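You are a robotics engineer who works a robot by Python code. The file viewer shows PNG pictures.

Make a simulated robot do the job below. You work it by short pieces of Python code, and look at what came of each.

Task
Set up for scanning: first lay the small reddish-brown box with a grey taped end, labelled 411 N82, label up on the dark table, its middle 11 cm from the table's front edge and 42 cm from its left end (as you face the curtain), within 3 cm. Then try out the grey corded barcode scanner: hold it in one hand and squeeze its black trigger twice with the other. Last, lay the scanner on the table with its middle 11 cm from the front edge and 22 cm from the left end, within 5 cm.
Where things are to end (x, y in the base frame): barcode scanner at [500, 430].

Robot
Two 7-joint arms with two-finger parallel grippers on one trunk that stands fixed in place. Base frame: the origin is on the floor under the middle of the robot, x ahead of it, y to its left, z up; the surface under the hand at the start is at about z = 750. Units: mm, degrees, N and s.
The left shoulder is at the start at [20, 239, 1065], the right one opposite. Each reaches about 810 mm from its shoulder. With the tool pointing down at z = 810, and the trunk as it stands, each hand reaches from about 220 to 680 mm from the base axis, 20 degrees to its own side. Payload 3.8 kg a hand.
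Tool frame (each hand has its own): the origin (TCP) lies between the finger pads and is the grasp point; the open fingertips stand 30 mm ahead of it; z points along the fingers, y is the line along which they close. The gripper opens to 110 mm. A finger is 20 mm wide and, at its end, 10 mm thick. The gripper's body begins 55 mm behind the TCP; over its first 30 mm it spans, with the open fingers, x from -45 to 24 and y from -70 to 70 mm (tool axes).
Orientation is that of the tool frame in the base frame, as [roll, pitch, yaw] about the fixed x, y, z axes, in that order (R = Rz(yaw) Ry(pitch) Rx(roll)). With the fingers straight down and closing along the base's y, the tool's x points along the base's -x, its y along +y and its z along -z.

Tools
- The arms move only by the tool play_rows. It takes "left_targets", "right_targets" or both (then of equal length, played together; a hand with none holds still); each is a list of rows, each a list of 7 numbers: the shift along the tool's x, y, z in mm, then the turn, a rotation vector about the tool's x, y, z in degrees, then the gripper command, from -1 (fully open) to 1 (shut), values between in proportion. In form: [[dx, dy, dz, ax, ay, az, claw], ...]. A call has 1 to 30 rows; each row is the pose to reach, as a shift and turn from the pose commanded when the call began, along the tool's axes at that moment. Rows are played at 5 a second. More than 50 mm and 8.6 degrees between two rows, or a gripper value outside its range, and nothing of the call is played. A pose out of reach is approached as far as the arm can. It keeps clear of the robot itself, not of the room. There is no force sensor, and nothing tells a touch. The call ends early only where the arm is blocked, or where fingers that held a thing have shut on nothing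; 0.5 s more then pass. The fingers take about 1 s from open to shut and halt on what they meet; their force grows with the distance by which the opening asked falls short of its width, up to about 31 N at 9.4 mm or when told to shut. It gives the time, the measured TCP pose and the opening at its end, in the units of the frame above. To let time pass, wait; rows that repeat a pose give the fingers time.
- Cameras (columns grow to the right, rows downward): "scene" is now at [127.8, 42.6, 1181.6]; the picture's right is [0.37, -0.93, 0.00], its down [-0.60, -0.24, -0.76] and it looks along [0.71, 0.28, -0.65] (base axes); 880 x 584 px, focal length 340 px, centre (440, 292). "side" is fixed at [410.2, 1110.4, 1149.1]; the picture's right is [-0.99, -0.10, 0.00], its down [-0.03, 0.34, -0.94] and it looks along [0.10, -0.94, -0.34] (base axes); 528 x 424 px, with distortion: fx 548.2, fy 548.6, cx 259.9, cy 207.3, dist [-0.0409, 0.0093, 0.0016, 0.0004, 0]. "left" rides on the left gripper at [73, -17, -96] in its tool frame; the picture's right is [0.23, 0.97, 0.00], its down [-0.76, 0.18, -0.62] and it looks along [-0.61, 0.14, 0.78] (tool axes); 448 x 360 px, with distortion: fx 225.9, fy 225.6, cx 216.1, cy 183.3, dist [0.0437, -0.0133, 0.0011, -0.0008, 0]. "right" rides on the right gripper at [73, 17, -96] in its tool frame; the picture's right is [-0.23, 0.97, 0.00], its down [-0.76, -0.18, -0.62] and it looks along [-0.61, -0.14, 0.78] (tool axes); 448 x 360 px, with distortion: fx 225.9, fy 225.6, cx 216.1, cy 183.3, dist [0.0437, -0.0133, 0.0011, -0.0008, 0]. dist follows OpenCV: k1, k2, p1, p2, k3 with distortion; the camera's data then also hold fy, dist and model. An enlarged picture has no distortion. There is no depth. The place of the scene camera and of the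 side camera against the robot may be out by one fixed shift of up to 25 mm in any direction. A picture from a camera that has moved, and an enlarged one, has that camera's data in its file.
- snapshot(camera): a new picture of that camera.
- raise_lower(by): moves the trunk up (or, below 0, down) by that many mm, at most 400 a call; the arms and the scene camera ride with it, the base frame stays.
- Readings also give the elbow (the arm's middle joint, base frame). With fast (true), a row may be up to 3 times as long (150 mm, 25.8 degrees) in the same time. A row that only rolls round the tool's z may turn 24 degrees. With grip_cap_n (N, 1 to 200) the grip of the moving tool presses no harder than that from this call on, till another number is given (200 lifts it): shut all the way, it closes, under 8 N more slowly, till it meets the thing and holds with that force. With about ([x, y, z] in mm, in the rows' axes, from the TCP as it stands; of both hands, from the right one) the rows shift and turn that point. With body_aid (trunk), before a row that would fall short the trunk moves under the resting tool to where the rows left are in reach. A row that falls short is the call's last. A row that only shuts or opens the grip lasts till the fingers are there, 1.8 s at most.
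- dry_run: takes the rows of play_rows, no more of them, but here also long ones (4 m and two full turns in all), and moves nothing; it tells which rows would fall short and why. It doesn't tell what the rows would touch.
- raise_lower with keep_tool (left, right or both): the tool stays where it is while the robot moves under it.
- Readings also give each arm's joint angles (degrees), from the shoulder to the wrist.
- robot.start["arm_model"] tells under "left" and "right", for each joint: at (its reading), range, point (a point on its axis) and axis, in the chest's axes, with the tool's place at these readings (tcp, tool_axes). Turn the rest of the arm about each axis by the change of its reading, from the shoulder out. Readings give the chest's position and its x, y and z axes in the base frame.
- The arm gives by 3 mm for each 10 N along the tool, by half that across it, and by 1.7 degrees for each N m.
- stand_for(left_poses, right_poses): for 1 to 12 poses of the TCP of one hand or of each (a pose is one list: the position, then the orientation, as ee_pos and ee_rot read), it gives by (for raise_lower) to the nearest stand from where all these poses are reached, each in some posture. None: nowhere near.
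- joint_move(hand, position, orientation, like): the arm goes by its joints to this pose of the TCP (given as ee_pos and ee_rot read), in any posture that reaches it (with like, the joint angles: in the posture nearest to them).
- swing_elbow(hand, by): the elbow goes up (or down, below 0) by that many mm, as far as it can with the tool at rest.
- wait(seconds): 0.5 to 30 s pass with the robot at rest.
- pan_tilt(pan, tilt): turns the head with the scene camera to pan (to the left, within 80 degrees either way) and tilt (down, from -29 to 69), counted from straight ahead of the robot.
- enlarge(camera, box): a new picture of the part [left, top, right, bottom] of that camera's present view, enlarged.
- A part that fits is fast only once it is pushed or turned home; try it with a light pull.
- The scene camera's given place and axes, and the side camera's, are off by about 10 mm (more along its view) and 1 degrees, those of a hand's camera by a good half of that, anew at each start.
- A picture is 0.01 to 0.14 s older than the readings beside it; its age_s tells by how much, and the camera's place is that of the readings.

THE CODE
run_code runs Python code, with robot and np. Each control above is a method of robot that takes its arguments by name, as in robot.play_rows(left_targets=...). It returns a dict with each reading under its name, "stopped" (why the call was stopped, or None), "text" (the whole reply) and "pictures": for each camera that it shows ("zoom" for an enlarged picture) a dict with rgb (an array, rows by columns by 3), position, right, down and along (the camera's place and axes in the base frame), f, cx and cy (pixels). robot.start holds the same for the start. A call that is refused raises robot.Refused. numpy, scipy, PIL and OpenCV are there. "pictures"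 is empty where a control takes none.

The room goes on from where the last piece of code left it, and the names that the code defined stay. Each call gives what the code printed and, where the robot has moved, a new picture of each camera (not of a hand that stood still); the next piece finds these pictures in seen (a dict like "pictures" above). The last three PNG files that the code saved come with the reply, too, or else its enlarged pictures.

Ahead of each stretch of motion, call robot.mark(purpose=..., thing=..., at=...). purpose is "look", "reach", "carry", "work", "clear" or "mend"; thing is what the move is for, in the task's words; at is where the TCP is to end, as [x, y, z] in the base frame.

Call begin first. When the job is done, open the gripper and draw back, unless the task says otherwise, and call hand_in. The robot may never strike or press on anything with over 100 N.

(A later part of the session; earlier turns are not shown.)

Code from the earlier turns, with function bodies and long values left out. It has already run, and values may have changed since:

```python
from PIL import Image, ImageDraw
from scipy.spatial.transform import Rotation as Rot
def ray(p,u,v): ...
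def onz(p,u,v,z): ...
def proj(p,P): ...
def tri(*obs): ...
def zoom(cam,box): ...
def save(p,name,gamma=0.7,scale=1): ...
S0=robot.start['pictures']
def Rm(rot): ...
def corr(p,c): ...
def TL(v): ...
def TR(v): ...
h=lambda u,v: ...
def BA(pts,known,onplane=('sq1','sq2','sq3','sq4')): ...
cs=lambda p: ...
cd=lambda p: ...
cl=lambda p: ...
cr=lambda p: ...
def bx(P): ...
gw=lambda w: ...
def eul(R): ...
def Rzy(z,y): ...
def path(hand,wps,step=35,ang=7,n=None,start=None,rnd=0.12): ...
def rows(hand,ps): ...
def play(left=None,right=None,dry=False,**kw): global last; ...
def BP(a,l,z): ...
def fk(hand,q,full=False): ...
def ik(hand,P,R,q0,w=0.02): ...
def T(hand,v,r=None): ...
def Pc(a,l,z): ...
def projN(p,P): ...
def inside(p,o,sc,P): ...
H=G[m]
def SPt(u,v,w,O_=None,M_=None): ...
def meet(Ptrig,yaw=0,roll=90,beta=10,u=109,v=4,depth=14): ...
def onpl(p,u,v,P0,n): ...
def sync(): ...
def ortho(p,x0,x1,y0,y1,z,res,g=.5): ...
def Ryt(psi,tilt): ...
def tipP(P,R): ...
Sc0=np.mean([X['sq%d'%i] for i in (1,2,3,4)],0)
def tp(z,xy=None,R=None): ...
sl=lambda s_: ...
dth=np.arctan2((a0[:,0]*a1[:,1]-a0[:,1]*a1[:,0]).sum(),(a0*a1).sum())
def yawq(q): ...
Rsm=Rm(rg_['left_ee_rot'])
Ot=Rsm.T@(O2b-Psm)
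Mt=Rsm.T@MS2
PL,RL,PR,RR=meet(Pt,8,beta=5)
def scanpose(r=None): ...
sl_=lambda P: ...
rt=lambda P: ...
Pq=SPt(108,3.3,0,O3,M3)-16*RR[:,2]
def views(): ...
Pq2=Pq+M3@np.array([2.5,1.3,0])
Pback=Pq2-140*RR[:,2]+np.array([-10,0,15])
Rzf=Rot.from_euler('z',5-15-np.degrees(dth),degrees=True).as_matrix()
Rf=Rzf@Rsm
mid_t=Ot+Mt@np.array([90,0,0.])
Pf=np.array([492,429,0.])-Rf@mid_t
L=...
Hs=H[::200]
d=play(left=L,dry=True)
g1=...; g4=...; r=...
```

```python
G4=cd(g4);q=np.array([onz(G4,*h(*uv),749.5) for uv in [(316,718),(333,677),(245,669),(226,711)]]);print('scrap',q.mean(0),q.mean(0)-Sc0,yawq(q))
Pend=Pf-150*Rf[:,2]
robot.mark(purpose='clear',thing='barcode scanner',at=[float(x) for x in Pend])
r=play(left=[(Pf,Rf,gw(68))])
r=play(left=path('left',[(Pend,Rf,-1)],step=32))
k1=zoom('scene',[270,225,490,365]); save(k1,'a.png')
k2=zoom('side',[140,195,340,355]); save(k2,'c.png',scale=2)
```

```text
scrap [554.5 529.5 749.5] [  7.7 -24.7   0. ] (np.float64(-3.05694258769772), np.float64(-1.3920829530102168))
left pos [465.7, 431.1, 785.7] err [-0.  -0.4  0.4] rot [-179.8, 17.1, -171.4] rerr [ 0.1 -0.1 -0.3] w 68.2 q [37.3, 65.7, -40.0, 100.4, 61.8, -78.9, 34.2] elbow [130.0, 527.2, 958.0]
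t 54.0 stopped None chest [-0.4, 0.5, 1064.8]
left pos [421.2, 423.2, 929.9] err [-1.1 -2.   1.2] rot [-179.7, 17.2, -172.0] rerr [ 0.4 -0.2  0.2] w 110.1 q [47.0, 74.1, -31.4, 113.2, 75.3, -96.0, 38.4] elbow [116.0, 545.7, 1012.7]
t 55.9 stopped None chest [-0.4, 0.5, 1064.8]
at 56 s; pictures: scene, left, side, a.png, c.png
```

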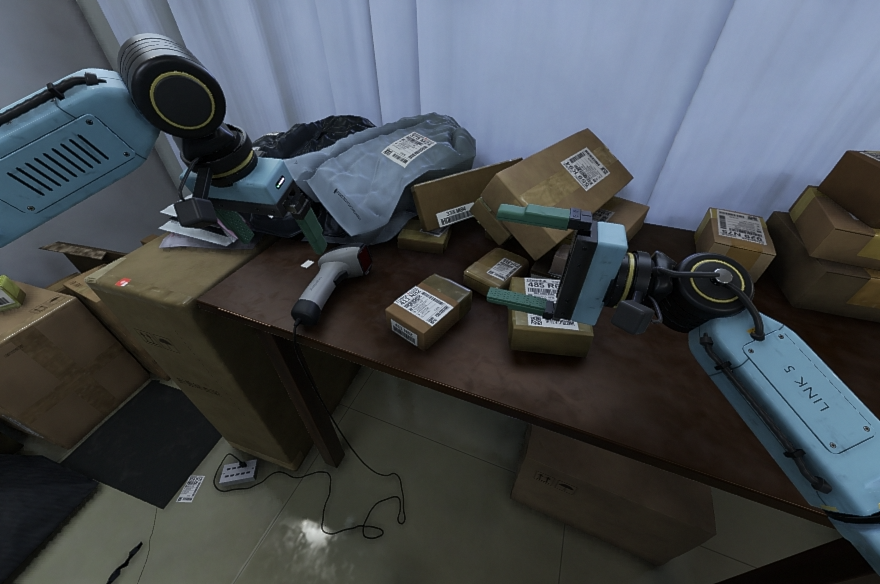

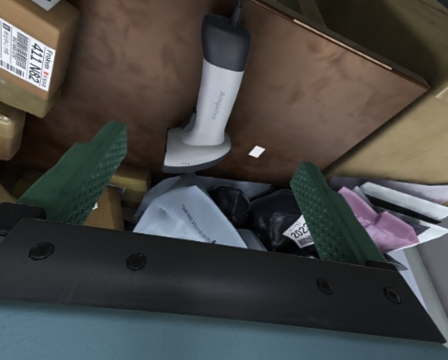

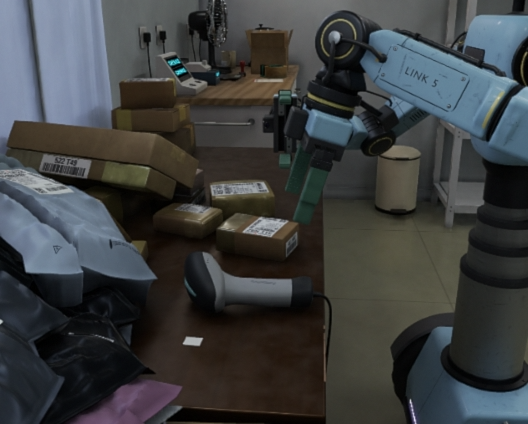

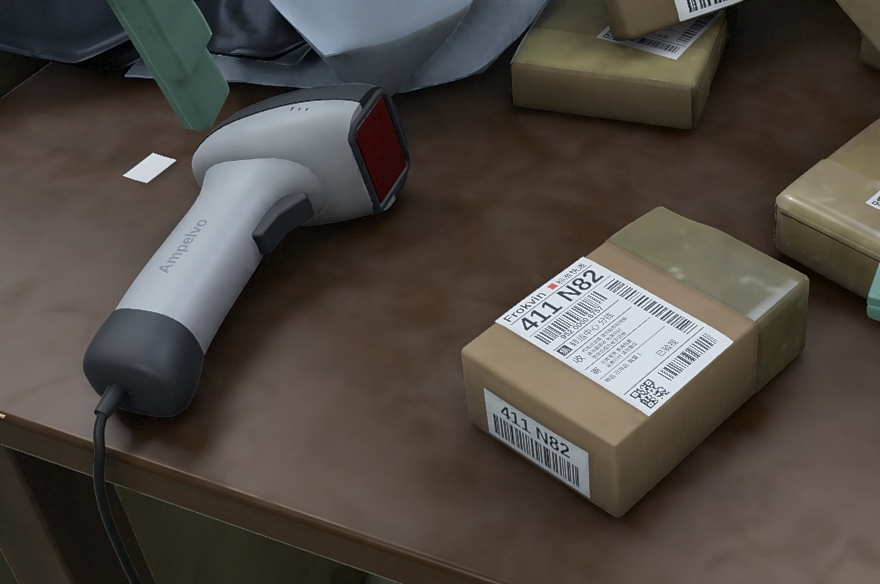

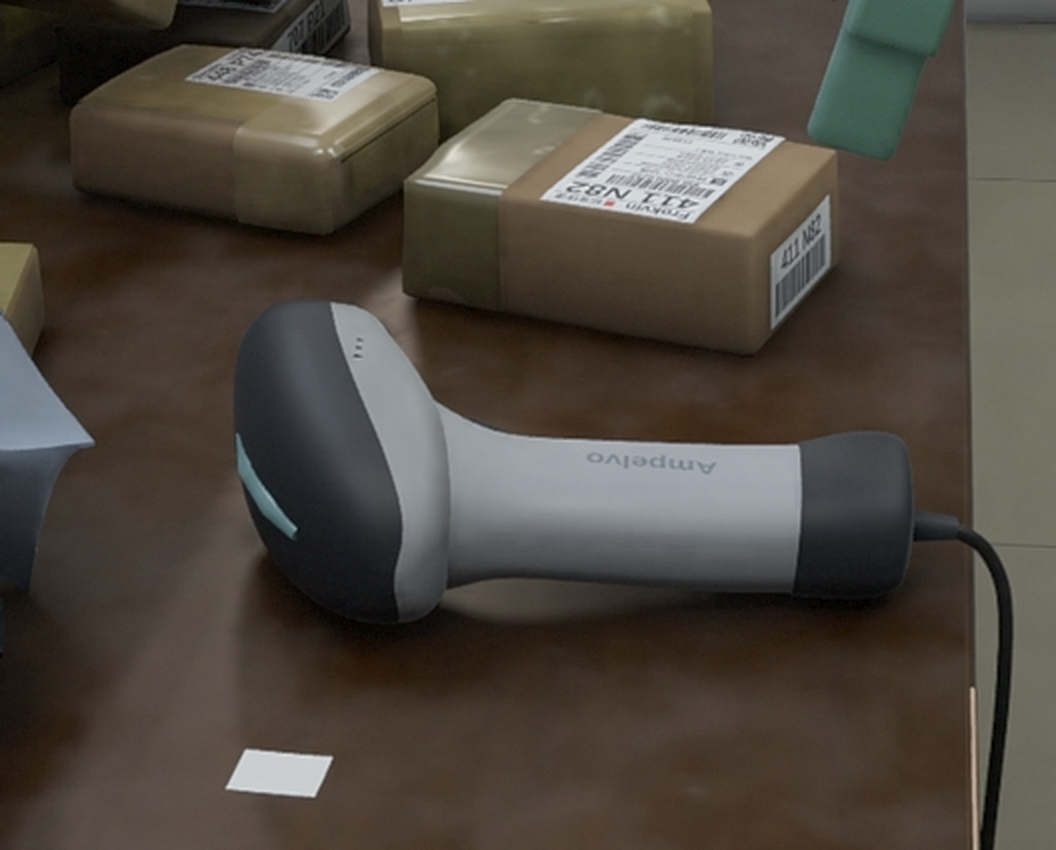

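```python
K1,K2=cs(k1),cd(k2)
cb=[tri((K1,*s_),(K2,*h(*d_)))[0] for s_,d_ in [((461,349),(755,235)),((617,446),(836,151)),((808,276),(510,99)),((661,207),(404,181))]]
print('box',np.mean(cb,0))
o_=tri((K1,201,224),(K2,*h(594,459)));v_=tri((K1,299,108),(K2,*h(359,347)));e_=tri((K1,102,413),(K2,*h(959,530)))
print('scanner o (near middle)',o_,'vent',v_,'cable sleeve',e_)
n1=robot.snapshot(camera='side')['pictures']['side'];n2=robot.snapshot(camera='scene')['pictures']['scene']
for nm,p0,p1,sc_ in (('a.png',S0['side'],n1,2),('b.png',S0['scene'],n2,1.3)):
    g_=lambda p:(255*(p['rgb'][...,1]/255.)**.6).astype(np.uint8)
    im=Image.fromarray(np.dstack([g_(p0),g_(p1),g_(p1)]));im.resize((int(im.width*sc_),int(im.height*sc_))).save(nm)
```

```text
box [503.1 228.7 791.8]
scanner o (near middle) (array([488. , 437. , 789.6]), [0.4, 0.4]) vent (array([553.4, 423.7, 813.9]), [0.1, 0.1]) cable sleeve (array([391.8, 421.8, 765.5]), [0.7, 0.7])
at 56 s; pictures: a.png, b.png
```

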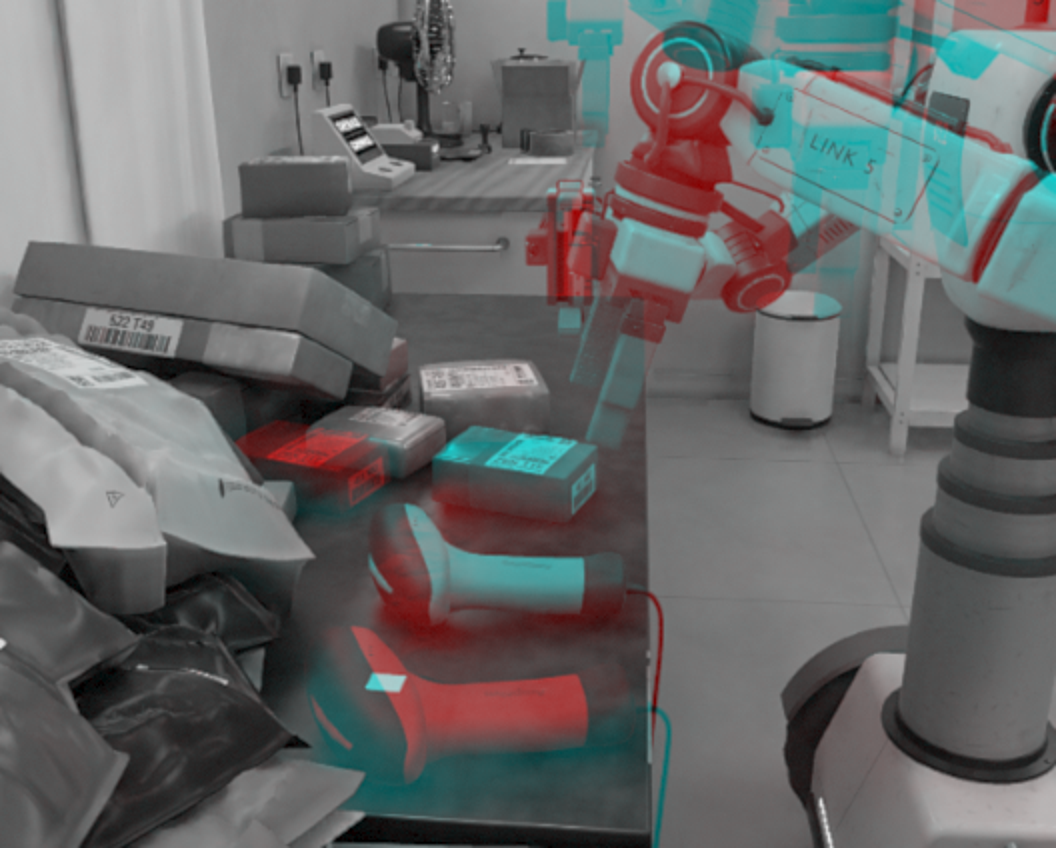

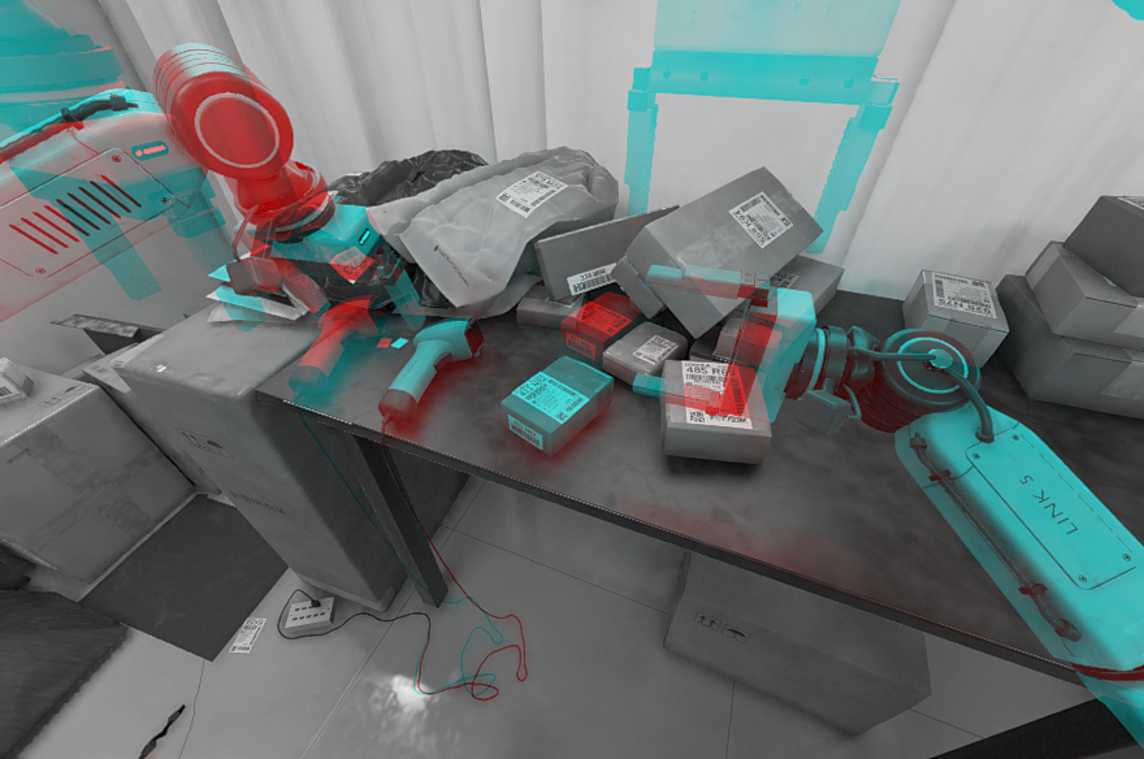

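Request:
hand_in()

```text
Handed in.
```

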